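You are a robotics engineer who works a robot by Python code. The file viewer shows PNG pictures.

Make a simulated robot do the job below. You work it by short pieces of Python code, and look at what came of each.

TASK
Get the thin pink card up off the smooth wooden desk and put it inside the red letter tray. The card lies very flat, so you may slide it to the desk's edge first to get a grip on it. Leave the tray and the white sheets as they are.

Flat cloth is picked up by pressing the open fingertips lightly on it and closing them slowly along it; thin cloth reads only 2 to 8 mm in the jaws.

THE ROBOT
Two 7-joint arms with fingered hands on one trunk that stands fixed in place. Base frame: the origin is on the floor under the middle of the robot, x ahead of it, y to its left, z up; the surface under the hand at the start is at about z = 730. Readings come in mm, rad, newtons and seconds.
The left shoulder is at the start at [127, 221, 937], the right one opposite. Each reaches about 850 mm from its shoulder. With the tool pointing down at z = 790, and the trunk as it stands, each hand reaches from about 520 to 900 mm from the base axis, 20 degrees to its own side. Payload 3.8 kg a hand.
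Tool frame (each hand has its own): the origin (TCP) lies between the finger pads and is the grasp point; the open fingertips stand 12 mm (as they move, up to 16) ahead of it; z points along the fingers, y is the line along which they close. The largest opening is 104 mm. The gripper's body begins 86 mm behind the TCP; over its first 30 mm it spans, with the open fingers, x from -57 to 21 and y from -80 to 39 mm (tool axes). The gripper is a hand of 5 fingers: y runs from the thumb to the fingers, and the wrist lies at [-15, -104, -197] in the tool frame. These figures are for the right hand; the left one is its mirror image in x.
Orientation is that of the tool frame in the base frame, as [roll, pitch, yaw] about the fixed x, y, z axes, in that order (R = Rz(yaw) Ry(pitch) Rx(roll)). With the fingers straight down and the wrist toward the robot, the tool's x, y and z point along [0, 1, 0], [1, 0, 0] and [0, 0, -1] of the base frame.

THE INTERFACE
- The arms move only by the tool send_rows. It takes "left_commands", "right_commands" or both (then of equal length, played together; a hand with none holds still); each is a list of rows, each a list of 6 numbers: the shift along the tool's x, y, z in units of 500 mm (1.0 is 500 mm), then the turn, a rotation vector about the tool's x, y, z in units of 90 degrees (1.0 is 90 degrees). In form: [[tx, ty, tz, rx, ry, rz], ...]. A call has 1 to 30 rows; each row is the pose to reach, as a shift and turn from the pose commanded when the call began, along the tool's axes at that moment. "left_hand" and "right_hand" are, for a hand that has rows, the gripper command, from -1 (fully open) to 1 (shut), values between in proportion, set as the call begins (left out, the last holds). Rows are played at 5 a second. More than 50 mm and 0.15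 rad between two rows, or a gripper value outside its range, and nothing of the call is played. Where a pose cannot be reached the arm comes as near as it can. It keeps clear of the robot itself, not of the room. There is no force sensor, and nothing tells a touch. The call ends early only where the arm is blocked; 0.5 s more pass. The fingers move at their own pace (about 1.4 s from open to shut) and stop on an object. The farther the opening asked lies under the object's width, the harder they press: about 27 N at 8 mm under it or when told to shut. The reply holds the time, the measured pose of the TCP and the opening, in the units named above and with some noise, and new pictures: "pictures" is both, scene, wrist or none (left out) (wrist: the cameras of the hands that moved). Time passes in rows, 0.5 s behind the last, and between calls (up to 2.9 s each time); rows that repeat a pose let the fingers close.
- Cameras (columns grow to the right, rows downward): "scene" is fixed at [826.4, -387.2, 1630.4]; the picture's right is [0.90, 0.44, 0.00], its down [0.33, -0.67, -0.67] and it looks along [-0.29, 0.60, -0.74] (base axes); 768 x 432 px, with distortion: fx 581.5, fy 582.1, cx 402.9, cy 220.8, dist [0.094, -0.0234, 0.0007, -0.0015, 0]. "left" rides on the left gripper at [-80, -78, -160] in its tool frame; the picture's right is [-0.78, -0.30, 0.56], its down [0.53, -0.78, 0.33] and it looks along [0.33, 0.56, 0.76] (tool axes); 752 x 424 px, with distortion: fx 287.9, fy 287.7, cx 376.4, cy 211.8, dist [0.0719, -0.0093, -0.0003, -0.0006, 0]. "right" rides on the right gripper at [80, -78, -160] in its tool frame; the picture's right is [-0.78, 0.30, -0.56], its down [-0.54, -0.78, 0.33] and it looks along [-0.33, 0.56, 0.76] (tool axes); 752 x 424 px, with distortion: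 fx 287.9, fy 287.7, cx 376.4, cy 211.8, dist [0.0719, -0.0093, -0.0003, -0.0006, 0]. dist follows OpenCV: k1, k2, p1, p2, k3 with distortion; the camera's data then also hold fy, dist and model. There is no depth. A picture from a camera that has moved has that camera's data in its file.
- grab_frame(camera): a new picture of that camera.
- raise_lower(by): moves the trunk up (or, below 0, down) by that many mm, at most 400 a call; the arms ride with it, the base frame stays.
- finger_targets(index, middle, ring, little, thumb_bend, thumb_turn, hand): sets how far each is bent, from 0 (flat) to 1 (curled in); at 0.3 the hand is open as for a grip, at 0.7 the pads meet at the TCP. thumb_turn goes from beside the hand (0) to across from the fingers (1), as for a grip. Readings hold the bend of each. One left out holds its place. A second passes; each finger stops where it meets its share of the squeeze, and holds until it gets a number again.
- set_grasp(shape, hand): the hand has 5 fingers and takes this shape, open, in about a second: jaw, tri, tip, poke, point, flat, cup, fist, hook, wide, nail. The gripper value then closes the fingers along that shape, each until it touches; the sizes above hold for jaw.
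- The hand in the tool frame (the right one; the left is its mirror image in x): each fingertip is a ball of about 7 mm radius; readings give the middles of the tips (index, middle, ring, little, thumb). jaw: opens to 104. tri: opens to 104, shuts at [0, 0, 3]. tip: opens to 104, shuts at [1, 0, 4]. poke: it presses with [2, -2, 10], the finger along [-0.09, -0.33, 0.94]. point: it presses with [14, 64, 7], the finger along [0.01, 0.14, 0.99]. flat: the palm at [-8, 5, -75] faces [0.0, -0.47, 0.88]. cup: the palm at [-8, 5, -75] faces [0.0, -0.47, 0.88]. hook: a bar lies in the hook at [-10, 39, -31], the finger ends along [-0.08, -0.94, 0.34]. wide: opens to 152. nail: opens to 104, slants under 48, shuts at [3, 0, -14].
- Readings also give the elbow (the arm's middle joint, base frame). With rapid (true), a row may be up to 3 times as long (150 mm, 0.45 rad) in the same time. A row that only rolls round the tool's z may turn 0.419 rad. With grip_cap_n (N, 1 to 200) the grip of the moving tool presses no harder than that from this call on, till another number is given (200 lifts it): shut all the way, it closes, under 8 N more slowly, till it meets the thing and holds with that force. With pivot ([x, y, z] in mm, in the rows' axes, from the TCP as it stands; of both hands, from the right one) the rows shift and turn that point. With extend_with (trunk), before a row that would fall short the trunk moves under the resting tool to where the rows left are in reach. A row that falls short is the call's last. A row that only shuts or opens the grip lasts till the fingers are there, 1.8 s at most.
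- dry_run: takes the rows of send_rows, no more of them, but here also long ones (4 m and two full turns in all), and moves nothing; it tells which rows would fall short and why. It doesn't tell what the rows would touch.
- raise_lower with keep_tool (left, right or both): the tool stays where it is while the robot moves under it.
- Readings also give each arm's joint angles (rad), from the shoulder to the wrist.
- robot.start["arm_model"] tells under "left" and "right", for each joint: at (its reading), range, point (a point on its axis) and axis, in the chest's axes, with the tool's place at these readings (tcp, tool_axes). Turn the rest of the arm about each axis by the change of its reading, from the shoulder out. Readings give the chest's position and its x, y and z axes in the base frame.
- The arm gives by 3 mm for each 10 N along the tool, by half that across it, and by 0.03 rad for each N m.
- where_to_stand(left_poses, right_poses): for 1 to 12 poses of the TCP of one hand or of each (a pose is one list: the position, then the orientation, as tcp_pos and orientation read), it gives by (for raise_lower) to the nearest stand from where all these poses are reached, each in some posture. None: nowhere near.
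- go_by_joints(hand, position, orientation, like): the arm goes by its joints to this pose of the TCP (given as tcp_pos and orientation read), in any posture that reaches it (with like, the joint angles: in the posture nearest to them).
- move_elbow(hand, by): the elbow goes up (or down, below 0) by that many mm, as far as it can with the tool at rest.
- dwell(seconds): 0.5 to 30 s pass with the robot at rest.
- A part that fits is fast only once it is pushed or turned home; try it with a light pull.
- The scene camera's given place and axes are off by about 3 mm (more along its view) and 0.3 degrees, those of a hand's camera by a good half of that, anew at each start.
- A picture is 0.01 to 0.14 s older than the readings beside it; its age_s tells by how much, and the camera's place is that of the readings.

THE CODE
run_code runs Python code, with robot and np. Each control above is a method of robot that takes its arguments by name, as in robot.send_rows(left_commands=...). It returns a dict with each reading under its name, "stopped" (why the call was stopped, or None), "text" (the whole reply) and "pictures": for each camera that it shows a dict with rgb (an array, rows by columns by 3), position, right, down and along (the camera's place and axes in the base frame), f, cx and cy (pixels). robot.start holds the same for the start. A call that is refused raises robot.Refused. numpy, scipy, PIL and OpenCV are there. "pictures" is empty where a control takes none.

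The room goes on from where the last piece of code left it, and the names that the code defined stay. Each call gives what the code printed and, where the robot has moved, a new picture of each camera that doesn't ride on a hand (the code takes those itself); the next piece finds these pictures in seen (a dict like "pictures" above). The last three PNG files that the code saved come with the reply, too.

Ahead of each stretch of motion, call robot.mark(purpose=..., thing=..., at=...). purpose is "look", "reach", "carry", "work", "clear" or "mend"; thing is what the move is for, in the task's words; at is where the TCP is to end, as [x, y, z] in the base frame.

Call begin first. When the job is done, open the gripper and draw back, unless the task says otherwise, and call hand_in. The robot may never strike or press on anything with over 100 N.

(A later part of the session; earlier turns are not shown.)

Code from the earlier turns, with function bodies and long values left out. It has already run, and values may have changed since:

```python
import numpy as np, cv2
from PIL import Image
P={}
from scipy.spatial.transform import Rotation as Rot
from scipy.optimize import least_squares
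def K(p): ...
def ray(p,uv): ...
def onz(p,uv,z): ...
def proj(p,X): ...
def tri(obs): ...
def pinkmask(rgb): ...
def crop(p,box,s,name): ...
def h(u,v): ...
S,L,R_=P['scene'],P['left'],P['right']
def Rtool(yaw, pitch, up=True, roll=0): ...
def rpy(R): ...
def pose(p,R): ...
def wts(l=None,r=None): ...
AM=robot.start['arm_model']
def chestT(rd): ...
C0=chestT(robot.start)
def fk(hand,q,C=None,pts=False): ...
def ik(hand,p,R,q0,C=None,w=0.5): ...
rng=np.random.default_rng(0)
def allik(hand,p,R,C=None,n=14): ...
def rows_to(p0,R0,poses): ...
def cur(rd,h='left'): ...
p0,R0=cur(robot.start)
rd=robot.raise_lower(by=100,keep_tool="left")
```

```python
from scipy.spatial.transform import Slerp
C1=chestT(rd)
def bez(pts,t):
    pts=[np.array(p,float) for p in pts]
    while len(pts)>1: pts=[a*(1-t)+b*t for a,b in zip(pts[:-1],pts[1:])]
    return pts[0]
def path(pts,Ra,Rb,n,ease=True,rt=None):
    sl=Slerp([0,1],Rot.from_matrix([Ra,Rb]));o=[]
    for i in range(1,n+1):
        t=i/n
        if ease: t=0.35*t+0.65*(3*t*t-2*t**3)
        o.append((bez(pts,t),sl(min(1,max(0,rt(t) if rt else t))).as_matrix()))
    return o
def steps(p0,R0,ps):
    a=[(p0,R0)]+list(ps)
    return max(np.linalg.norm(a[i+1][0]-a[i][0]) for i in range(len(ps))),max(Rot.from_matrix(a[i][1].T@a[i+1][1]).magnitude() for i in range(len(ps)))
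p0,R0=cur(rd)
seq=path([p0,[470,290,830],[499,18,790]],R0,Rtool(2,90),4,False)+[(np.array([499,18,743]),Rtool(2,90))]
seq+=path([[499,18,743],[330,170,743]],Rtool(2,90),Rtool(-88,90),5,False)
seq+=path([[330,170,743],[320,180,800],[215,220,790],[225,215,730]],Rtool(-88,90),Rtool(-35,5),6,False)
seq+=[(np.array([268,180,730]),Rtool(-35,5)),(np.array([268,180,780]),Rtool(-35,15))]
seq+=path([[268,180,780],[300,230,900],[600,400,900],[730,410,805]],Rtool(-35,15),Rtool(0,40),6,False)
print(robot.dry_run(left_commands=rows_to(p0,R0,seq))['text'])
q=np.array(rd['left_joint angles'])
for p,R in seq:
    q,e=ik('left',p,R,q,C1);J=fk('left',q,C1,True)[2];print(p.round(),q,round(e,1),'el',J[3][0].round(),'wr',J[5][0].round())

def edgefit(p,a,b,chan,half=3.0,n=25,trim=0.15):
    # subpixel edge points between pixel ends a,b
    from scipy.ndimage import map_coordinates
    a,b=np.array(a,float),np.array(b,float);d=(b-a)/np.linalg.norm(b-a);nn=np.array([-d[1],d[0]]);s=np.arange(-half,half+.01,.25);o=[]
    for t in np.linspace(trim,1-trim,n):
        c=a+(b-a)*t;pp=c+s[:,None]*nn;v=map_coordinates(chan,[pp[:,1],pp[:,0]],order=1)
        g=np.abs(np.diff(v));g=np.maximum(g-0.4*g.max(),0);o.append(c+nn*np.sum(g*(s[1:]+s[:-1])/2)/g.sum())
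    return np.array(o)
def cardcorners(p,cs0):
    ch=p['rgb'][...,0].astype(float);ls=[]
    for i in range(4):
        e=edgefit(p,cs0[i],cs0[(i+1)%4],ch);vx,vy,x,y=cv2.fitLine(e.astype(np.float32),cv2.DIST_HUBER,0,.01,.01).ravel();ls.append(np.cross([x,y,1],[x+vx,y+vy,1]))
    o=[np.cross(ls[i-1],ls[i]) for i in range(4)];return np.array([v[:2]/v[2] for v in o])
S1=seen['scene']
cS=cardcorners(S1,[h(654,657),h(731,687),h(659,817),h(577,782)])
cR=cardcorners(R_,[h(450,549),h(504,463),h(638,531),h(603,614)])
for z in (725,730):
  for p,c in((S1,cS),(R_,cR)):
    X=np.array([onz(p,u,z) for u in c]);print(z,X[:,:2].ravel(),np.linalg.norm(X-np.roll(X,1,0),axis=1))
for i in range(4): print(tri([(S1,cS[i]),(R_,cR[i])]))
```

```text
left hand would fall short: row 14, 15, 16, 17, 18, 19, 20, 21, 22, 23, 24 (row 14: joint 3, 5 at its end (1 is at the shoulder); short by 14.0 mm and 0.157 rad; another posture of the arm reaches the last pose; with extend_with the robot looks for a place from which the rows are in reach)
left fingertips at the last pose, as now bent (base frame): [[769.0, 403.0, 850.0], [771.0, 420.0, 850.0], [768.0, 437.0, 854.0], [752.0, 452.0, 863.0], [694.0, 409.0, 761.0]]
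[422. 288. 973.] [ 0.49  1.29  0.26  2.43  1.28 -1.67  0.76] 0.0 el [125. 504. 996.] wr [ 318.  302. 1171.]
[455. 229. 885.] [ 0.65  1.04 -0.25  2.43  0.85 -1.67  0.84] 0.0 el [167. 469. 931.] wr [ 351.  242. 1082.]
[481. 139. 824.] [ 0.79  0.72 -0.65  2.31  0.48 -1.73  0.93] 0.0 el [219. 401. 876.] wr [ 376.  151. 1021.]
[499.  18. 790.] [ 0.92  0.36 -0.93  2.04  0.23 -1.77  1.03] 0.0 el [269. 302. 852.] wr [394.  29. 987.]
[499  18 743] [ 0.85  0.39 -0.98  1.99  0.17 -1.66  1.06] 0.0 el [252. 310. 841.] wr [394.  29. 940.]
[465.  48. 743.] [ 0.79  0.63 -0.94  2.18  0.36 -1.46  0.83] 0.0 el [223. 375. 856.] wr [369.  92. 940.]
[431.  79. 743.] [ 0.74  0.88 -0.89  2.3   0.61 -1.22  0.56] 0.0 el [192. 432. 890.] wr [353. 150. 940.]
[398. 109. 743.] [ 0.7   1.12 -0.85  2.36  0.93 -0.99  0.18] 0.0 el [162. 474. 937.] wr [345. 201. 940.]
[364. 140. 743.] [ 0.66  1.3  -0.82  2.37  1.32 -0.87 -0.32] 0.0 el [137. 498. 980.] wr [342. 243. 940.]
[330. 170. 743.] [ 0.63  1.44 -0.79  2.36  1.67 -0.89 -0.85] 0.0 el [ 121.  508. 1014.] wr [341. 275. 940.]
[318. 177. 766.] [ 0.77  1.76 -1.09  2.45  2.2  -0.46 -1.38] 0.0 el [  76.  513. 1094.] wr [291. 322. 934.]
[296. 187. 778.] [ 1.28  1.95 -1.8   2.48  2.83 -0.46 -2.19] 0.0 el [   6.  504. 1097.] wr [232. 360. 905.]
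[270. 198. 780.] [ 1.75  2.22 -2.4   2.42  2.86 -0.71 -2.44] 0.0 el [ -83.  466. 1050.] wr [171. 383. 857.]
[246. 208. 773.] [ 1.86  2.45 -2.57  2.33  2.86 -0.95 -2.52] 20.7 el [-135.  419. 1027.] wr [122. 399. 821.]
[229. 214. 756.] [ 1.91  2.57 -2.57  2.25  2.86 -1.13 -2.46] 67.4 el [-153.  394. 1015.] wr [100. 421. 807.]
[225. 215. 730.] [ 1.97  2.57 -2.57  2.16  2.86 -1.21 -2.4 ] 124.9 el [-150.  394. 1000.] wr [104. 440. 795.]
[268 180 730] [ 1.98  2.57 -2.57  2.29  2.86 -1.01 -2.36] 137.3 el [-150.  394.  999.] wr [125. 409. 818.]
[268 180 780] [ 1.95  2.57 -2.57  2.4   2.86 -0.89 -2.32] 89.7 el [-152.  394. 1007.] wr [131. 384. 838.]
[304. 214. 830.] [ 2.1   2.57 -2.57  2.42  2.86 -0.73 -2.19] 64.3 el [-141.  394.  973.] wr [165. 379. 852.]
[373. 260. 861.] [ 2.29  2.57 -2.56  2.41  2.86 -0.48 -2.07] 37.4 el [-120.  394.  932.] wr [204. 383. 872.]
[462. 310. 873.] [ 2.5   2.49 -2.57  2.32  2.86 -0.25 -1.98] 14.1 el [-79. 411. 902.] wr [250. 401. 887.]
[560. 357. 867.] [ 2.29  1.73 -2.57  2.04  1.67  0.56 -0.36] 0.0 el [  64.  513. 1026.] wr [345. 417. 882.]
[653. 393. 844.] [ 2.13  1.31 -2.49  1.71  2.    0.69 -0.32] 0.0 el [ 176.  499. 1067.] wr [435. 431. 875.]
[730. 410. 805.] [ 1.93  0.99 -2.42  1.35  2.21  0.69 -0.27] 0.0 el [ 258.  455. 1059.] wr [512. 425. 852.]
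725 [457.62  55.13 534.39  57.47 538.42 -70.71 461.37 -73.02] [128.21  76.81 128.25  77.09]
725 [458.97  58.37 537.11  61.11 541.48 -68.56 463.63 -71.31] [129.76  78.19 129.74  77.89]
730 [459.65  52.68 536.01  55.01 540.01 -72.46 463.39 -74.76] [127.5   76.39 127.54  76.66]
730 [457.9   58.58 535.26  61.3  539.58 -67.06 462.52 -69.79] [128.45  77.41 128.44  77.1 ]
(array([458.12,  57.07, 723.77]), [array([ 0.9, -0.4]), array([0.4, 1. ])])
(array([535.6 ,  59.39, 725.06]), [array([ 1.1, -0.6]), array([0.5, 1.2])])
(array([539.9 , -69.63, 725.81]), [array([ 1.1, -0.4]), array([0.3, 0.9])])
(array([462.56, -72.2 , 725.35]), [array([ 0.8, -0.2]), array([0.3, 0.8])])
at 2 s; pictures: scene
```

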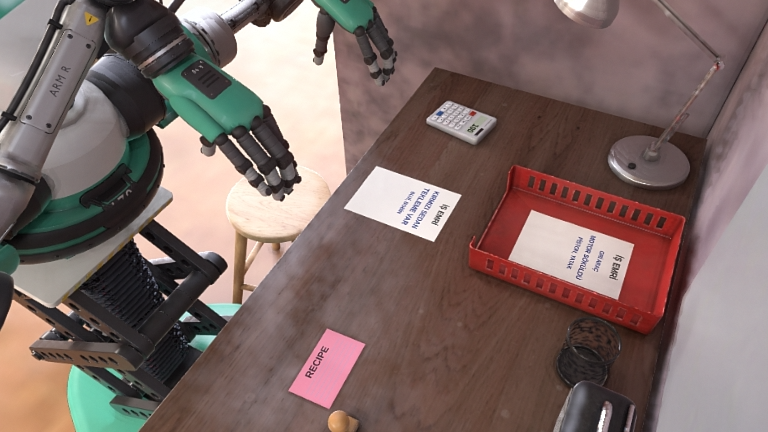

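```python
def yp(R):
    z=R[:,2];return np.degrees([np.arctan2(z[1],z[0]),-np.arcsin(z[2])]).round()
for nm,p,R in [('slide1',[330,170,743],Rtool(-88,90)),('slide1b',[330,120,743],Rtool(-70,90)),('prepinch',[225,215,730],Rtool(-35,5)),('prepinch60',[245,225,730],Rtool(-55,5)),('place',[730,410,805],Rtool(0,40))]:
    print(nm);allik('left',p,R,C1,n=16)
```

```text
slide1
   [-0.45  2.03  0.16  2.36  2.15 -0.43 -1.1 ] el [ 187.  482. 1145.] wr [341. 275. 940.]
   [ 0.03  0.78 -0.02  2.36  1.33 -1.51 -0.9 ] el [ 63. 427. 852.] wr [341. 275. 940.]
   [ 0.03  0.78 -0.02  2.36  1.33 -1.51 -0.9 ] el [ 63. 427. 852.] wr [341. 275. 940.]
   [ 0.05  0.3   0.11  2.36  1.06 -1.92 -1.06] el [ 54. 310. 783.] wr [341. 275. 940.]
   [ 0.16  1.26 -0.28  2.36 -1.58  1.07  2.3 ] el [ 99. 497. 963.] wr [341. 275. 940.]
   [ 0.2   1.3  -0.33  2.36  1.58 -1.04 -0.84] el [104. 500. 973.] wr [341. 275. 940.]
   [ 0.41  1.4  -0.56  2.36 -1.51  0.94  2.3 ] el [ 115.  506. 1000.] wr [341. 275. 940.]
   [ 0.6   1.43 -0.77  2.36 -1.48  0.9   2.3 ] el [ 120.  508. 1012.] wr [341. 275. 940.]
   [ 1.12  1.47 -1.3   2.36 -1.44  0.83  2.29] el [ 128.  509. 1030.] wr [341. 275. 940.]
   [ 1.31  1.47 -1.5   2.36  1.72 -0.82 -0.86] el [ 131.  510. 1036.] wr [341. 275. 940.]
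slide1b
   [-0.04  0.04 -0.    2.48  0.67 -1.85 -0.9 ] el [ 25. 234. 773.] wr [308. 223. 940.]
   [-0.02  0.51 -0.11  2.48 -2.22  1.54  2.54] el [ 41. 362. 806.] wr [308. 223. 940.]
   [ 0.11  0.98 -0.29  2.48  1.09 -1.18 -0.36] el [ 84. 459. 888.] wr [308. 223. 940.]
   [ 0.16  1.05 -0.35  2.48  1.11 -1.11 -0.33] el [ 93. 470. 906.] wr [308. 223. 940.]
   [ 0.2   1.1  -0.39  2.48  1.13 -1.07 -0.3 ] el [ 99. 477. 918.] wr [308. 223. 940.]
   [ 0.26  1.16 -0.46  2.48 -2.    1.02  2.87] el [107. 484. 932.] wr [308. 223. 940.]
   [ 0.28  1.18 -0.49  2.48  1.14 -1.   -0.26] el [110. 486. 938.] wr [308. 223. 940.]
   [ 0.32  1.2  -0.53  2.48  1.15 -0.98 -0.25] el [114. 489. 945.] wr [308. 223. 940.]
   [ 0.33  1.21 -0.54  2.48 -1.99  0.97  2.89] el [115. 489. 946.] wr [308. 223. 940.]
   [ 0.54  1.3  -0.76  2.48  1.17 -0.88 -0.2 ] el [128. 497. 973.] wr [308. 223. 940.]
   [ 0.71  1.33 -0.93  2.48 -1.96  0.83  2.97] el [136. 500. 987.] wr [308. 223. 940.]
   [ 0.72  1.34 -0.95  2.48 -1.96  0.83  2.97] el [136. 500. 988.] wr [308. 223. 940.]
prepinch
   [-0.81  0.53 -0.01  1.78  0.01  1.48  0.28] el [-125.  368.  911.] wr [ 65. 345. 643.]
   [-0.8   0.58 -0.05  1.78  0.06  1.48  0.23] el [-119.  381.  914.] wr [ 65. 345. 643.]
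   [-0.77  0.2   0.21  1.78  2.86 -1.51 -2.57] el [-148.  287.  887.] wr [ 65. 345. 643.]
   [-0.74  0.87 -0.3   1.78  0.32  1.53 -0.03] el [-68. 438. 930.] wr [ 65. 345. 643.]
   [-0.67 -0.11  0.44  1.78  2.59 -1.64 -2.3 ] el [-135.  202.  862.] wr [ 65. 345. 643.]
   [-0.61 -0.22  0.54  1.78  2.49 -1.7  -2.21] el [-121.  173.  853.] wr [ 65. 345. 643.]
   [-0.57  1.06 -0.59  1.78  0.5   1.61 -0.21] el [-18. 469. 937.] wr [ 65. 345. 643.]
   [-0.5  -0.37  0.7   1.78  2.37 -1.8  -2.09] el [-94. 135. 841.] wr [ 65. 345. 643.]
   [-0.47 -0.4   0.74  1.78  2.33 -1.84 -2.05] el [-85. 126. 838.] wr [ 65. 345. 643.]
   [-0.47 -0.4   0.74  1.78  2.33 -1.84 -2.05] el [-85. 126. 838.] wr [ 65. 345. 643.]
   [-0.22  1.2  -1.05  1.78  0.66  1.71 -0.36] el [ 34. 485. 940.] wr [ 65. 345. 643.]
   [ 0.12  1.24 -1.46  1.78  0.75  1.78 -0.45] el [ 67. 488. 940.] wr [ 65. 345. 643.]
   [ 0.29  1.24 -1.66  1.78  0.78  1.81 -0.48] el [ 82. 489. 939.] wr [ 65. 345. 643.]
   [ 0.38  1.24 -1.76  1.78  0.8   1.83 -0.5 ] el [ 90. 488. 939.] wr [ 65. 345. 643.]
   [ 2.72  2.    2.34  1.78 -2.55 -1.66  2.85] el [  9. 479. 939.] wr [ 65. 345. 643.]
prepinch60
   [-0.61  0.47  0.16  1.68 -0.28  1.59  0.75] el [-96. 359. 870.] wr [139. 402. 643.]
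   [-0.58  0.94 -0.25  1.68  0.15  1.57  0.33] el [-32. 454. 920.] wr [139. 402. 643.]
   [-0.58  0.35  0.25  1.68  2.75 -1.63 -2.28] el [-101.  327.  856.] wr [139. 402. 643.]
   [-0.57  0.32  0.27  1.68  2.72 -1.64 -2.26] el [-101.  321.  853.] wr [139. 402. 643.]
   [-0.54  0.23  0.34  1.68  2.64 -1.68 -2.18] el [-101.  297.  843.] wr [139. 402. 643.]
   [-0.47  0.06  0.47  1.68  2.5  -1.77 -2.04] el [-91. 252. 825.] wr [139. 402. 643.]
   [-0.46  0.04  0.49  1.68 -0.66  1.78  1.12] el [-89. 247. 823.] wr [139. 402. 643.]
   [-0.45  0.02  0.5   1.68  2.47 -1.79 -2.01] el [-88. 243. 821.] wr [139. 402. 643.]
   [-0.39 -0.08  0.6   1.68 -0.76  1.86  1.21] el [-74. 216. 811.] wr [139. 402. 643.]
   [-0.3   1.2  -0.72  1.68  0.41  1.64  0.08] el [ 33. 486. 943.] wr [139. 402. 643.]
   [-0.24  1.22 -0.8   1.68  0.43  1.65  0.06] el [ 41. 488. 945.] wr [139. 402. 643.]
   [ 0.43  1.3  -1.62  1.68  0.61  1.75 -0.11] el [ 98. 495. 956.] wr [139. 402. 643.]
   [ 0.66  1.29 -1.9   1.68  0.66  1.78 -0.16] el [115. 494. 958.] wr [139. 402. 643.]
   [2.8  1.96 2.47 1.68 0.39 1.63 0.1 ] el [ 28. 485. 942.] wr [139. 402. 643.]
place
   [ 0.59  0.71 -0.2   1.35  0.66 -0.1   0.07] el [183. 407. 859.] wr [512. 425. 852.]
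   [ 0.59  0.71 -0.21  1.35  0.65 -0.1   0.09] el [183. 408. 859.] wr [512. 425. 852.]
   [ 0.6   0.73 -0.23  1.35  0.55 -0.09  0.2 ] el [183. 410. 862.] wr [512. 425. 852.]
   [ 0.6   0.73 -0.24  1.35  0.49 -0.08  0.28] el [183. 412. 864.] wr [512. 425. 852.]
   [ 0.61  0.75 -0.27  1.35 -2.84  0.08 -2.65] el [183. 416. 867.] wr [512. 425. 852.]
   [ 0.61  0.76 -0.27  1.35 -2.86  0.08 -2.63] el [183. 416. 868.] wr [512. 425. 852.]
   [ 0.61  0.76 -0.27  1.35 -2.86  0.08 -2.63] el [183. 416. 868.] wr [512. 425. 852.]
   [ 0.61  0.76 -0.27  1.35 -2.86  0.08 -2.63] el [183. 416. 868.] wr [512. 425. 852.]
   [ 0.63  0.8  -0.34  1.35 -0.21 -0.08  1.06] el [183. 424. 876.] wr [512. 425. 852.]
   [ 0.63  0.81 -0.35  1.35 -0.31 -0.08  1.18] el [184. 426. 878.] wr [512. 425. 852.]
   [ 0.68  0.88 -0.48  1.35 -0.82 -0.12  1.79] el [185. 438. 894.] wr [512. 425. 852.]
   [ 0.72  0.93 -0.58  1.35 -0.98 -0.16  2.02] el [188. 446. 906.] wr [512. 425. 852.]
   [ 0.81 -0.07  0.74  1.35  0.89 -0.74 -1.27] el [254. 221. 826.] wr [512. 425. 852.]
   [ 0.85 -0.11  0.81  1.35  0.85 -0.77 -1.32] el [262. 211. 832.] wr [512. 425. 852.]
   [ 1.14  1.1  -1.25  1.35 -1.1  -0.38  2.49] el [207. 469. 970.] wr [512. 425. 852.]
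at 2 s; pictures: none, as the robot has not moved
```

```python
def jblend(pa,Ra,qa0,pb,Rb,qb0,n,C):
    qa,e1=ik('left',np.array(pa,float),Ra,np.array(qa0),C,w=.05);qb,e2=ik('left',np.array(pb,float),Rb,np.array(qb0),C,w=.05)
    return [(lambda q:(q,)+fk('left',q,C))(qa+(qb-qa)*t) for t in np.linspace(0,1,n+1)[1:]]
jb=jblend([330,170,770],Rtool(-88,90),[0.3,1.3,-0.45,2.36,1.6,-1,-0.85],[225,215,730],Rtool(-35,5),[-0.6,1.0,-0.5,1.78,0.45,1.6,-0.15],10,C1)
for q,p,R in jb: print(q,p.round(),yp(R),R[:,0],R[:,1])
base=path([p0,[470,290,830],[499,18,790]],R0,Rtool(2,90),3,False)+[(np.array([499,18,743]),Rtool(2,90))]
base+=path([[499,18,743],[330,170,743]],Rtool(2,90),Rtool(-88,90),3,False)+[(np.array([330,170,770]),Rtool(-88,90))]
tail=[(np.array([268,180,730]),Rtool(-35,5)),(np.array([268,180,780]),Rtool(-35,15))]+path([[268,180,780],[300,230,900],[600,400,900],[730,410,805]],Rtool(-35,15),Rtool(0,40),6,False)
print(robot.dry_run(left_commands=rows_to(p0,R0,base+[(p,R) for q,p,R in jb]+tail))['text'])
```

```text
[ 0.22  1.36 -0.39  2.33  1.56 -0.74 -0.75] [372. 159. 746.] [-44.  81.] [0.97 0.24 0.08] [ 0.22 -0.97  0.12]
[ 0.13  1.32 -0.4   2.27  1.44 -0.49 -0.68] [406. 158. 726.] [-38.  73.] [0.9  0.41 0.14] [ 0.37 -0.89  0.26]
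[ 0.03  1.28 -0.42  2.21  1.31 -0.23 -0.62] [431. 164. 710.] [-33.  65.] [0.81 0.56 0.18] [ 0.47 -0.79  0.39]
[-0.06  1.25 -0.43  2.15  1.19  0.03 -0.55] [443. 174. 698.] [-29.  56.] [0.71 0.67 0.2 ] [ 0.51 -0.69  0.52]
[-0.16  1.21 -0.44  2.09  1.07  0.29 -0.49] [441. 186. 691.] [-26.  48.] [0.62 0.75 0.2 ] [ 0.5  -0.58  0.64]
[-0.25  1.17 -0.45  2.03  0.95  0.55 -0.42] [425. 196. 689.] [-25.  39.] [0.56 0.81 0.19] [ 0.45 -0.48  0.75]
[-0.35  1.13 -0.47  1.97  0.83  0.81 -0.36] [394. 203. 691.] [-26.  31.] [0.52 0.84 0.16] [ 0.37 -0.39  0.84]
[-0.44  1.09 -0.48  1.91  0.7   1.07 -0.29] [349. 208. 699.] [-28.  22.] [0.51 0.85 0.12] [ 0.27 -0.29  0.92]
[-0.54  1.05 -0.49  1.84  0.58  1.32 -0.23] [292. 211. 712.] [-31.  14.] [0.53 0.85 0.07] [ 0.17 -0.18  0.97]
[-0.63  1.02 -0.5   1.78  0.46  1.58 -0.16] [225. 215. 730.] [-35.   5.] [ 0.57  0.82 -0.  ] [ 0.07 -0.05  1.  ]
every row is in reach
left fingertips at the last pose, as now bent (base frame): [[769.0, 403.0, 850.0], [771.0, 420.0, 850.0], [768.0, 437.0, 854.0], [752.0, 452.0, 863.0], [694.0, 409.0, 761.0]]
at 2 s; pictures: scene
```

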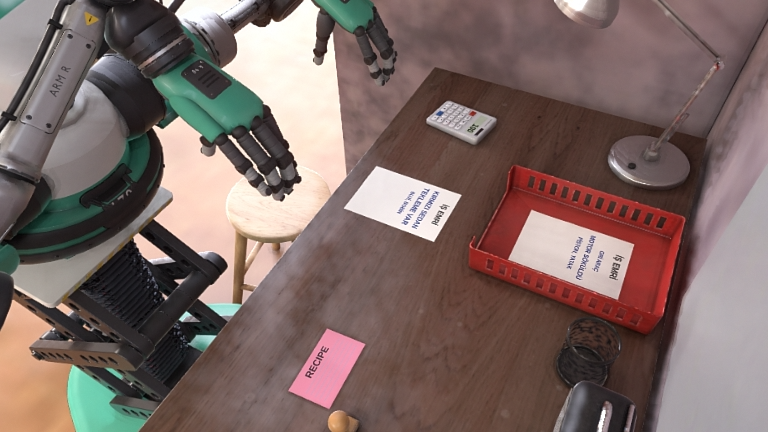

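```python
# fast FK
def rotm(a,t):
    c,s=np.cos(t),np.sin(t);x,y,z=a;Kx=np.array([[0,-z,y],[z,0,-x],[-y,x,0]]);return np.eye(3)+s*Kx+(1-c)*Kx@Kx
_m=AM['left'];_A=[np.array(a)/np.linalg.norm(a) for a in _m['axis']];_P=np.array(_m['point']);_T=np.array(_m['tcp']);_TA=np.array(_m['tool_axes']).T
def ffk(q,C):
    R=np.eye(3);t=np.zeros(3)
    for i in range(7):
        if i==3: el=C[0]+C[1]@(R@_P[3]+t)
        Ri=rotm(_A[i],q[i]-_m['at'][i]);t=R@(_P[i]-Ri@_P[i])+t;R=R@Ri
    return C[0]+C[1]@(R@_T+t),C[1]@R@_TA,el
HP=np.array([[-6,28,8,8],[11,28,8,8],[28,29,4,8],[43,29,-12,8],[0,-28,6,8],[0,-40,-35,12],[0,-50,-70,20],[57,-80,-100,0],[-21,-80,-100,0],[57,20,-70,0],[15,-104,-197,55],[-80,-78,-160,30]],float)
def boxd(X,lo,hi):
    d=np.maximum(lo-X,X-hi);return np.linalg.norm(np.maximum(d,0),axis=-1)+np.minimum(d.max(-1),0)
def clear(p,R,cardbox):
    X=p+HP[:,:3]@R.T
    return np.minimum(boxd(X,np.array([290,-600,600]),np.array([1000,900,729])),boxd(X,*cardbox))-HP[:,3]
from scipy.sparse import lil_matrix
def optpath(qa,qb,N,C,cardbox,marg=18,wp=0.012,init=None):
    rg=np.array(_m['range']);Q0=np.linspace(qa,qb,N+1)[1:-1] if init is None else init
    def f(x):
        Q=np.vstack([qa,x.reshape(-1,7),qb]);F=[ffk(q,C) for q in Q];o=[]
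        for i in range(N):
            o.append(np.r_[Q[i+1]-Q[i],wp*(F[i+1][0]-F[i][0]),0.1*np.minimum(clear(F[i+1][0],F[i+1][1],cardbox)-marg,0)*(i<N-1),0.02*min(F[i+1][2][1]-420,0)])
        return np.concatenate(o)
    m=7+3+len(HP)+1;sp=lil_matrix((N*m,(N-1)*7))
    for i in range(N): sp[i*m:(i+1)*m,max(0,i-1)*7:min(N-1,i+1)*7]=1
    lo=np.tile(rg[:,0]+.09,N-1);hi=np.tile(rg[:,1]-.09,N-1)
    s=least_squares(f,np.clip(Q0.ravel(),lo+1e-4,hi-1e-4),bounds=(lo,hi),jac_sparsity=sp,max_nfev=150)
    return np.vstack([s.x.reshape(-1,7),qb])
qa,_=ik('left',np.array([330,170,762.]),Rtool(-88,90),np.array([0.3,1.3,-0.45,2.36,1.6,-1,-0.85]),C1,w=.05)
qb,_=ik('left',np.array([212,215,730.]),Rtool(-35,5),np.array([-0.6,1.0,-0.5,1.78,0.45,1.6,-0.15]),C1,w=.05)
cb=(np.array([242,132,727]),np.array([370,208,730]))
Q=optpath(qa,qb,14,C1,cb)
tr=[]
for q in Q:
    p,R,el=ffk(q,C1);tr.append((p,R));print(q,p.round(),yp(R),el.round(),clear(p,R,cb).min().round())
print(robot.dry_run(left_commands=rows_to(p0,R0,base+tr+tail))['text'])
```

```text
[ 0.24  1.45 -0.39  2.41  1.66 -0.77 -0.61] [337. 151. 765.] [-107.   83.] [ 106.  510. 1015.] 18.0
[ 0.16  1.5  -0.39  2.42  1.65 -0.53 -0.4 ] [344. 132. 767.] [-103.   74.] [ 104.  512. 1028.] 18.0
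[ 0.07  1.53 -0.41  2.42  1.63 -0.27 -0.19] [351. 114. 769.] [-98.  63.] [ 102.  513. 1032.] 18.0
[-0.05  1.52 -0.46  2.42  1.56  0.03 -0.01] [354. 100. 769.] [-89.  50.] [  96.  513. 1026.] 18.0
[-0.19  1.49 -0.53  2.42  1.41  0.35  0.07] [342.  92. 772.] [-79.  39.] [  86.  511. 1015.] 18.0
[-0.31  1.46 -0.58  2.42  1.29  0.59  0.05] [319.  92. 774.] [-72.  33.] [  74.  510. 1006.] 18.0
[-0.42  1.35 -0.65  2.38  1.16  0.79  0.01] [292.  95. 768.] [-64.  27.] [ 47. 503. 983.] 18.0
[-0.51  1.22 -0.71  2.31  1.02  0.95 -0.05] [268. 100. 760.] [-56.  23.] [ 14. 489. 960.] 18.0
[-0.52  1.15 -0.71  2.18  0.8   1.08 -0.15] [256. 113. 744.] [-48.  21.] [ -0. 480. 947.] 18.0
[-0.51  1.12 -0.67  2.02  0.56  1.21 -0.27] [247. 135. 731.] [-42.  17.] [ -1. 477. 942.] 17.0
[-0.55  1.11 -0.64  1.96  0.52  1.33 -0.26] [236. 155. 731.] [-40.  13.] [ -9. 475. 942.] 18.0
[-0.59  1.08 -0.6   1.9   0.49  1.43 -0.23] [228. 175. 730.] [-38.  10.] [-17. 471. 941.] 18.0
[-0.62  1.05 -0.56  1.84  0.47  1.52 -0.21] [220. 195. 730.] [-37.   8.] [-25. 468. 940.] 19.0
[-0.65  1.02 -0.52  1.78  0.45  1.61 -0.19] [212. 215. 730.] [-35.   5.] [-33. 463. 939.] 25.0
every row is in reach
left fingertips at the last pose, as now bent (base frame): [[769.0, 403.0, 850.0], [771.0, 420.0, 850.0], [768.0, 437.0, 854.0], [752.0, 452.0, 863.0], [694.0, 409.0, 761.0]]
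at 2 s; pictures: scene
```

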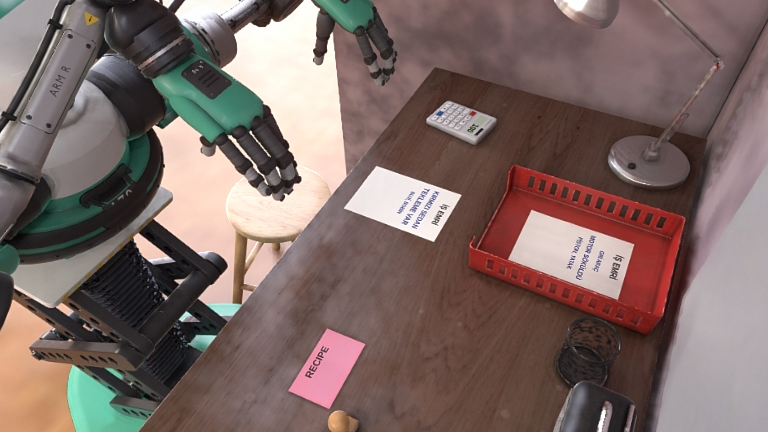

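```python
cmd=[p0.copy(),R0.copy()]
def go(ps,g=None,pics=None,**kw):
    global rd
    print('steps',np.round(steps(cmd[0],cmd[1],ps),3))
    a=dict(left_commands=rows_to(cmd[0],cmd[1],ps),**kw)
    if g is not None: a['left_hand']=g
    if pics: a['pictures']=pics
    rd=robot.send_rows(**a)
    cmd[0],cmd[1]=np.array(ps[-1][0],float),ps[-1][1]
    p,R=cur(rd)
    print('t',rd['time'],'stopped',rd['stopped'],'p',p,'err',p-cmd[0],'rerr',np.degrees(Rot.from_matrix(R@cmd[1].T).as_rotvec()),'w',rd['left_gripper_width'])
    print('q',rd['left_joint angles'],'el',rd['left_elbow'],'chest',rd['chest position'],'bend',rd['left_bend'])
    print('tips',rd['left_fingertips']);print('tips base',(p+np.array(rd['left_fingertips'])@R.T).round(1).tolist())
    return rd
def save(p,name,s=2): Image.fromarray(p['rgb']).resize((p['rgb'].shape[1]*s,p['rgb'].shape[0]*s),Image.LANCZOS).save(name)
robot.mark(purpose="reach",thing="pink card",at=[498,17,743])
ps=path([p0,[470,270,830],[498,17,830],[498,17,772]],R0,Rtool(2,90),17)
print(steps(p0,R0,ps))
d=robot.dry_run(left_commands=rows_to(p0,R0,ps))['text'];print(d)
if d.startswith('every') and steps(p0,R0,ps)[0]<49:
    go(ps,g=0.27,pics='wrist');L1=rd['pictures']['left'];save(L1,'left.png')
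```

```text
(np.float64(41.88581800679812), 0.0027053344254949676)
every row is in reach
left fingertips at the last pose, as now bent (base frame): [[556.0, 13.0, 771.0], [556.0, 30.0, 770.0], [557.0, 47.0, 774.0], [553.0, 61.0, 793.0], [439.0, 15.0, 772.0]]
steps [41.89  0.  ]
t 5.9 stopped None p [496.8  14.5 774.1] err [-1.2 -2.5  2.1] rerr [ 0.   -0.03  0.02] w 37.6
q [0.997, 0.431, -1.056, 2.028, 0.295, -1.71, 1.147] el [274.1, 317.5, 873.0] chest [41.8, -0.4, 1071.1] bend [0.56, 0.56, 0.55, 0.55, 0.56, 1.0]
tips [[-5.8, 25.7, 3.9], [10.1, 26.1, 4.4], [27.6, 26.8, -0.4], [42.8, 29.3, -11.8], [-0.4, -26.5, 2.9]]
tips base [[522.7, 9.6, 770.2], [522.5, 25.5, 769.7], [522.6, 43.0, 774.5], [524.6, 58.3, 785.9], [470.3, 13.2, 771.2]]
at 6 s; pictures: scene, left.png
```

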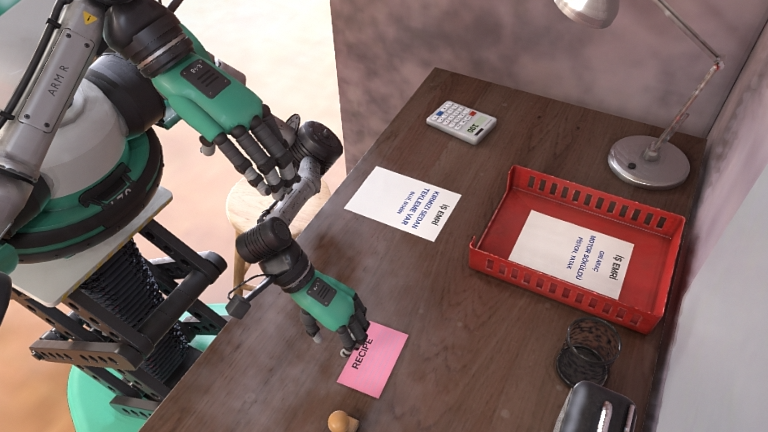

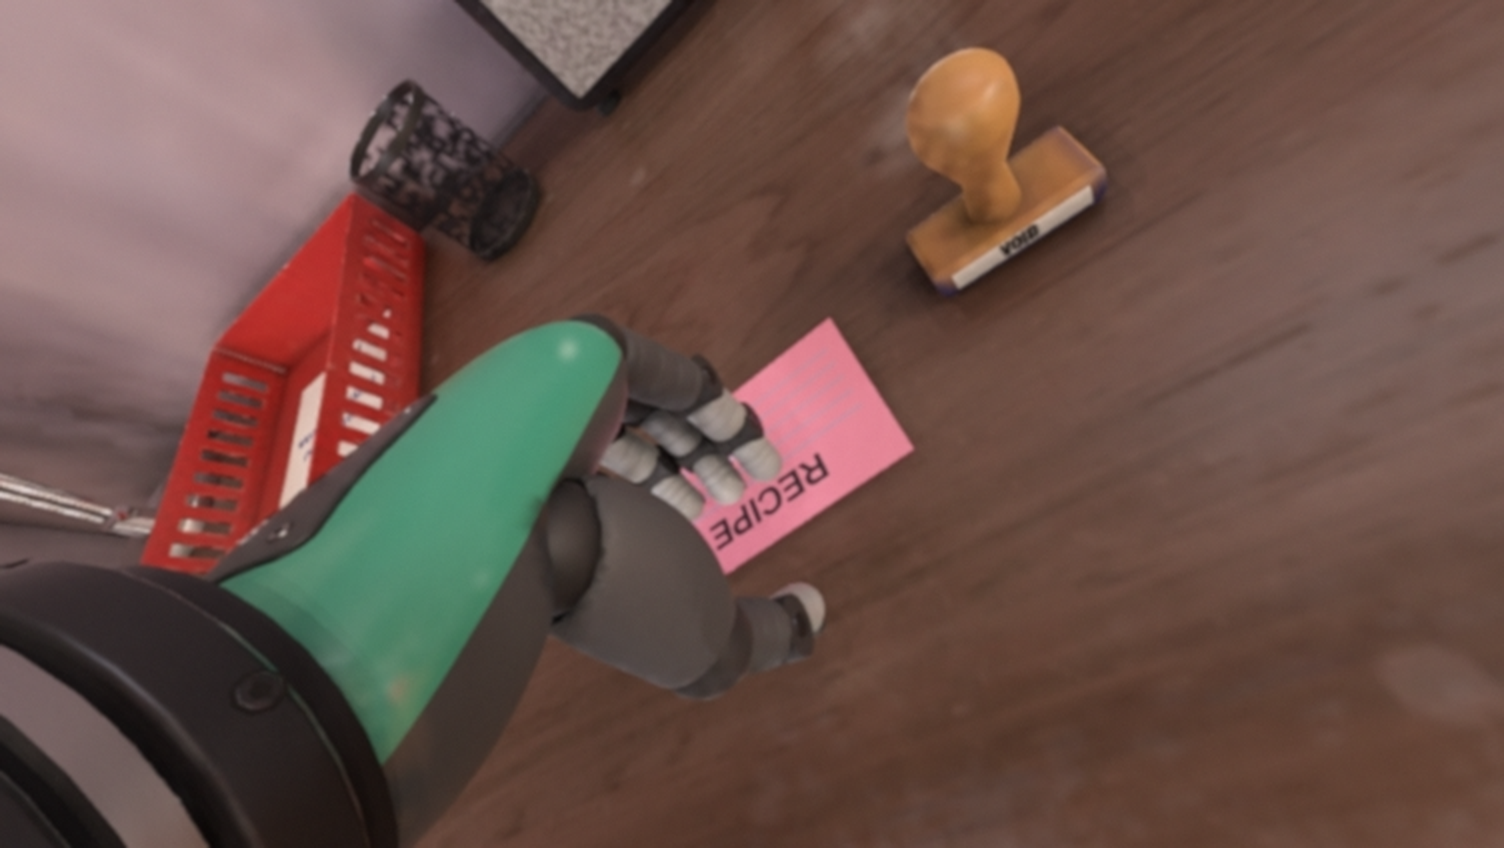

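```python
r=robot.grab_frame(camera='left');print(r['text']);L1=r['pictures']['left']
r2=robot.grab_frame(camera='right');R1=r2['pictures']['right'];save(R1,'right.png')
def line_of(p,a,b,trim=0.1,ch=None):
    ch=p['rgb'][...,0].astype(float) if ch is None else ch
    e=edgefit(p,a,b,ch,trim=trim);vx,vy,x,y=cv2.fitLine(e.astype(np.float32),cv2.DIST_HUBER,0,.01,.01).ravel();return np.cross([x,y,1],[x+vx,y+vy,1]),e
def isect(a,b): v=np.cross(a,b);return v[:2]/v[2]
lf,ef=line_of(L1,h(740,390),h(830,317));lr,er=line_of(L1,h(830,317),h(914,449));ln,en=line_of(L1,h(914,449),h(728,574))
fr,nr=isect(lf,lr),isect(lr,ln);print(fr,nr)
for z in (722,726,730,734):
    a,b=onz(L1,fr,z),onz(L1,nr,z);print(z,a,b,np.linalg.norm(a-b))
cL0fr=h(1426,168)
print(tri([(L1,fr),(S1,cS[2])]),tri([(L1,fr),(R_,cR[2])]),tri([(L1,fr),(L,cL0fr)]),sep='\n')
print(tri([(L1,nr),(S1,cS[3])]),tri([(L1,nr),(R_,cR[3])]),sep='\n')
p,R=cur(rd);tips=p+np.array(rd['left_fingertips'])@R.T
print(proj(L1,tips)*2+.5); print(proj(seen['scene'],tips))
crop(seen['scene'],(280,280,420,410),7,'a.png')
```

```text
taken
[414.52 159.  ] [456.97 224.16]
722 [603.  -25.1 722. ] [522.87 -32.37 722.  ] 80.45847067863343
726 [599.63 -25.9  726.  ] [521.   -33.04 726.  ] 78.94538237250032
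730 [596.25 -26.7  730.  ] [519.14 -33.7  730.  ] 77.43229406636709
734 [592.88 -27.5  734.  ] [517.27 -34.37 734.  ] 75.91920576023375
(array([553.4 , -59.98, 769.82]), [array([ 35.5, -11.9]), array([  9.3, -14.7])])
(array([508.  , -42.78, 826.93]), [array([-1.2, 13.6]), array([ 4.2, -1.6])])
(array([517.77, -38.87, 805.95]), [array([ 4.3, 21.4]), array([ -0.8, -10.3])])
(array([486.89, -67.09, 782.32]), [array([ 49.3, -11.1]), array([ 10.7, -13.5])])
(array([453.07, -45.49, 837.72]), [array([ 4. , 47.3]), array([10.5, -7.9])])
[[764.09 466.56]
 [730.72 488.13]
 [686.72 506.9 ]
 [634.47 514.55]
 [800.98 613.56]]
[[343.46 349.93]
 [348.22 342.33]
 [353.27 332.54]
 [358.36 322.23]
 [317.43 335.76]]
at 6 s; pictures: right.png, a.png
```

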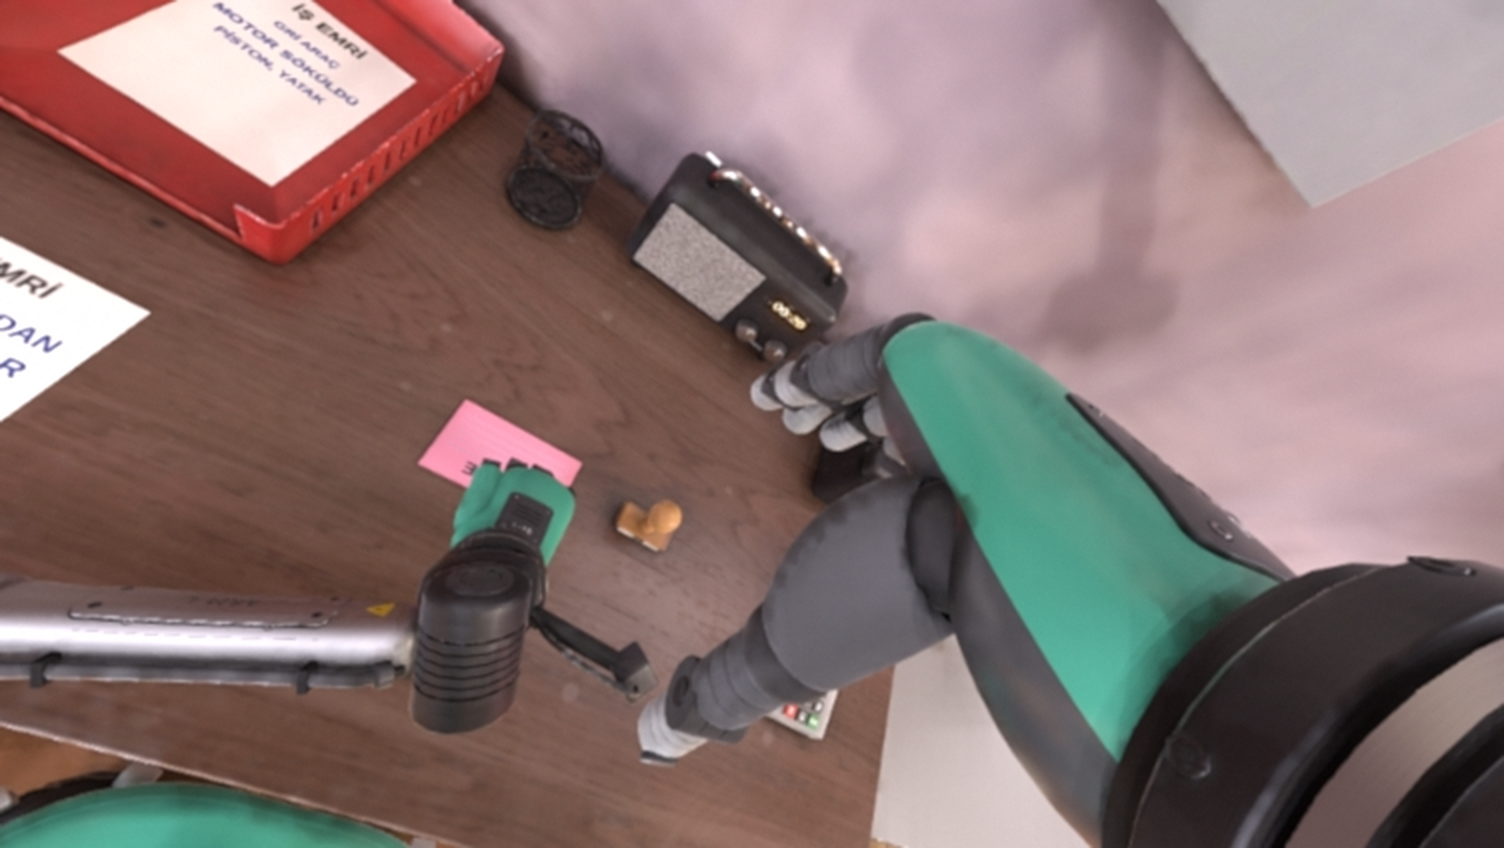

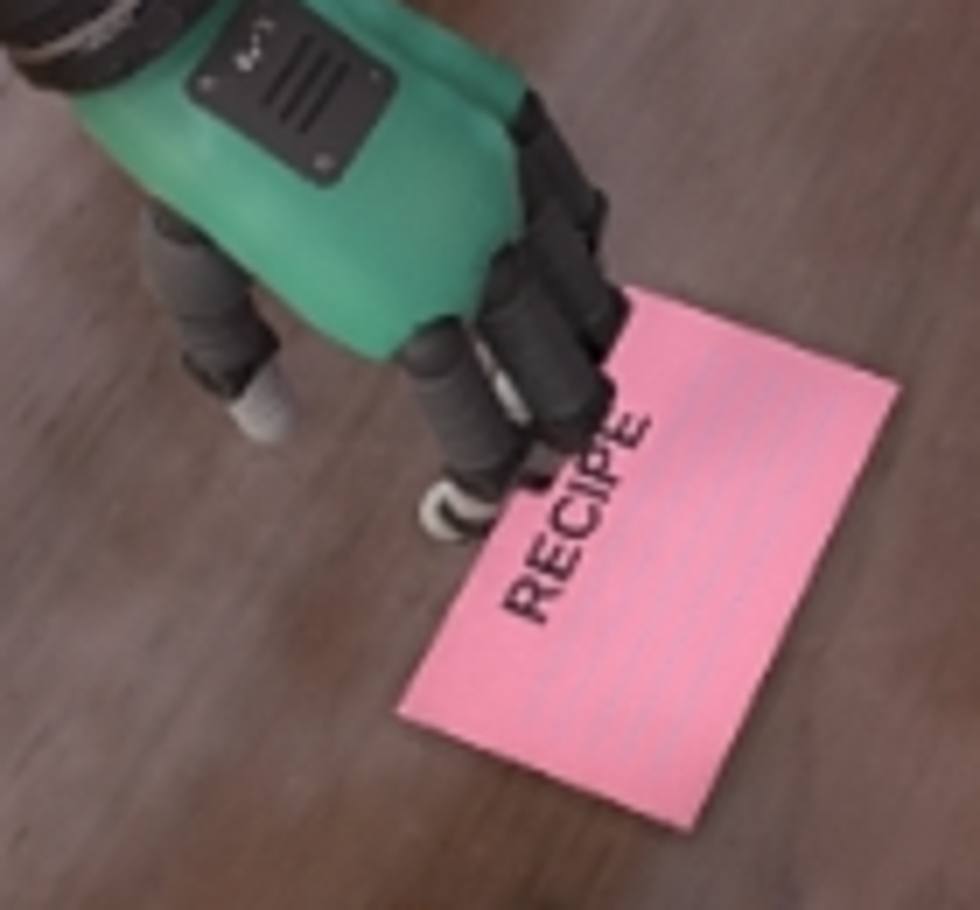

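```python
S2=robot.grab_frame(camera='scene')['pictures']['scene']
def c7(u,v): return (280+(u+.5)/7-.5,280+(v+.5)/7-.5)
l1,_=line_of(S2,c7(630,286),c7(902,386));l2,_=line_of(S2,c7(902,386),c7(693,832));l3,_=line_of(S2,c7(693,832),c7(396,712));l4,_=line_of(S2,c7(396,712),c7(485,545))
cS2=[isect(l4,l1),isect(l1,l2),isect(l2,l3),isect(l3,l4)]
m1,_=line_of(R1,h(418,463),h(466,400));m2,_=line_of(R1,h(466,400),h(583,464))
flR=isect(m1,m2)
for z in (726,730,734):
    X=np.array([onz(S2,u,z) for u in cS2]);print(z,X[:,:2].ravel(),np.linalg.norm(X-np.roll(X,1,0),axis=1),'R',onz(R1,flR,z),onz(R1,h(583,464),z),onz(R1,h(418,463),z))
print(tri([(L1,fr),(S2,cS2[2])]),tri([(L1,nr),(S2,cS2[3])]),tri([(L1,fr),(R1,h(583,464))]),tri([(L1,fr),(S2,cS2[2]),(R1,h(583,464))]),sep='\n')
d=np.abs(S2['rgb'].astype(int)-S['rgb'].astype(int)).max(2);Image.fromarray(np.clip(d*3,0,255).astype(np.uint8)).save('a.png')
crop(L1,(330,130,480,360),5,'b.png')
print(L1['position'],cur(rd))
```

```text
726 [519.6  100.14 595.63 109.49 599.37 -18.   526.23 -22.04] [122.36  76.6  127.54  73.24] R [611.3  119.94 726.  ] [612.65 -10.62 726.  ] [534.04 118.04 726.  ]
730 [520.96  97.99 596.65 107.29 600.37 -19.63 527.56 -23.65] [121.82  76.26 126.98  72.92] R [609.58 119.67 730.  ] [610.91 -10.01 730.  ] [532.84 117.78 730.  ]
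734 [522.32  95.83 597.67 105.09 601.37 -21.27 528.89 -25.27] [121.28  75.92 126.41  72.6 ] R [607.85 119.39 734.  ] [609.18  -9.41 734.  ] [531.63 117.52 734.  ]
(array([599.55, -22.7 , 728.06]), [array([-3.8,  1. ]), array([-1.3,  2. ])])
(array([524.42, -27.07, 723.69]), [array([-7.5,  1.1]), array([-2.4,  2.8])])
(array([630.13, -17.42, 688.26]), [array([-0.3,  1.3]), array([ 0.7, -0.2])])
(array([604.74, -17.95, 725.52]), [array([-8.6,  1.3]), array([2.9, 1.5]), array([1.2, 4.8])])
[423.6 -67.7 934.7] (array([496.8,  14.5, 774.1]), array([[-0.04,  1.  ,  0.  ],
       [ 1.  ,  0.04,  0.  ],
       [ 0.  ,  0.  , -1.  ]]))
at 6 s; pictures: a.png, b.png
```

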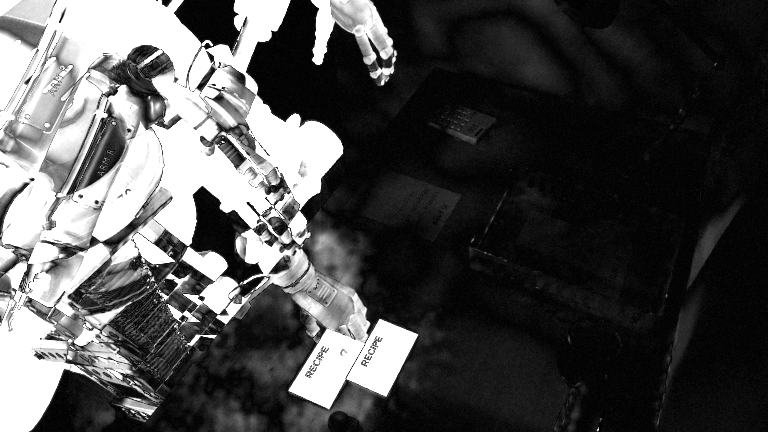

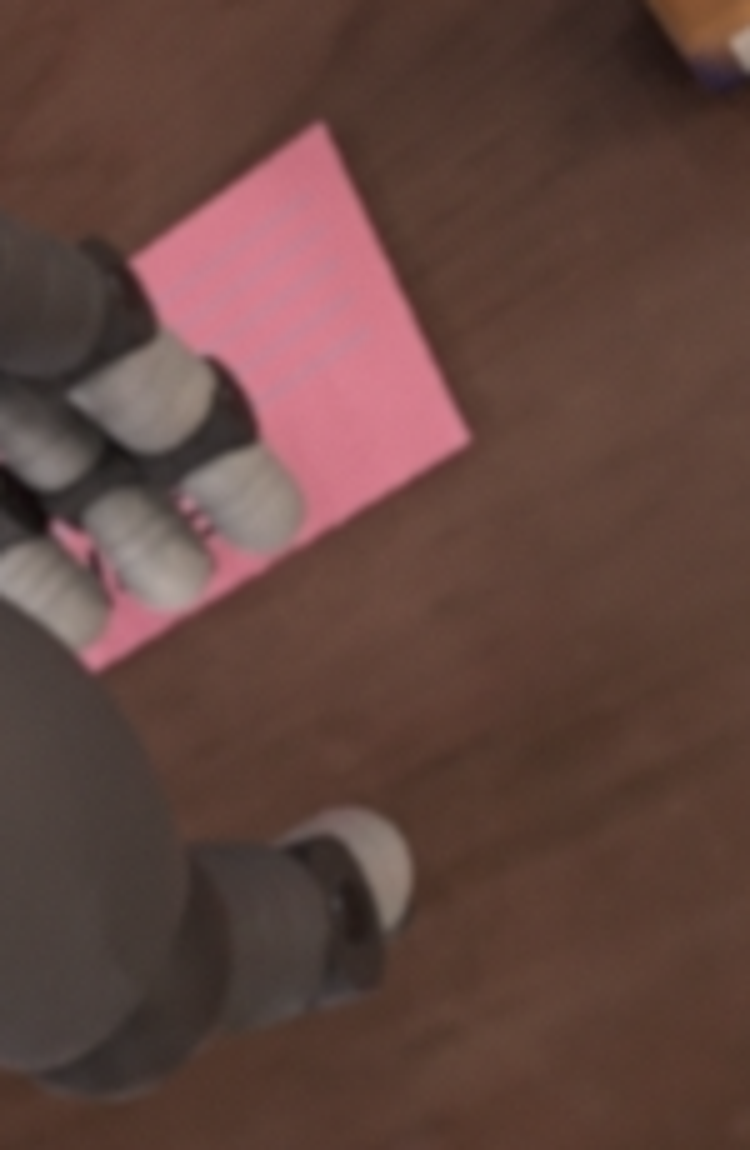

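```python
def quad(p):
    m=pinkmask(p['rgb']);c=max(cv2.findContours(m,cv2.RETR_EXTERNAL,cv2.CHAIN_APPROX_NONE)[0],key=len);return m,c[:,0]
for i in range(2):
    for c in ('scene','left','right'):
        p=robot.grab_frame(camera=c)['pictures'][c];P[c]=p;m,_=quad(p);print(c,np.argwhere(m).mean(0),m.sum())
print('earlier',np.argwhere(pinkmask(S2['rgb'])).mean(0),np.argwhere(pinkmask(L1['rgb'])).mean(0))
S2,L1,R1=P['scene'],P['left'],P['right']
crop(S2,(310,300,450,420),7,'a.png');crop(L1,(330,130,480,360),5,'b.png');crop(R1,(190,180,310,260),8,'c.png')
```

```text
scene [357.12 381.63] 2943
left [195.52 391.12] 2489
right [223.13 245.01] 1584
scene [357.11 381.64] 2944
left [195.47 391.09] 2493
right [223.09 245.16] 1555
earlier [357.11 381.64] [195.51 391.17]
at 6 s; pictures: a.png, b.png, c.png
```

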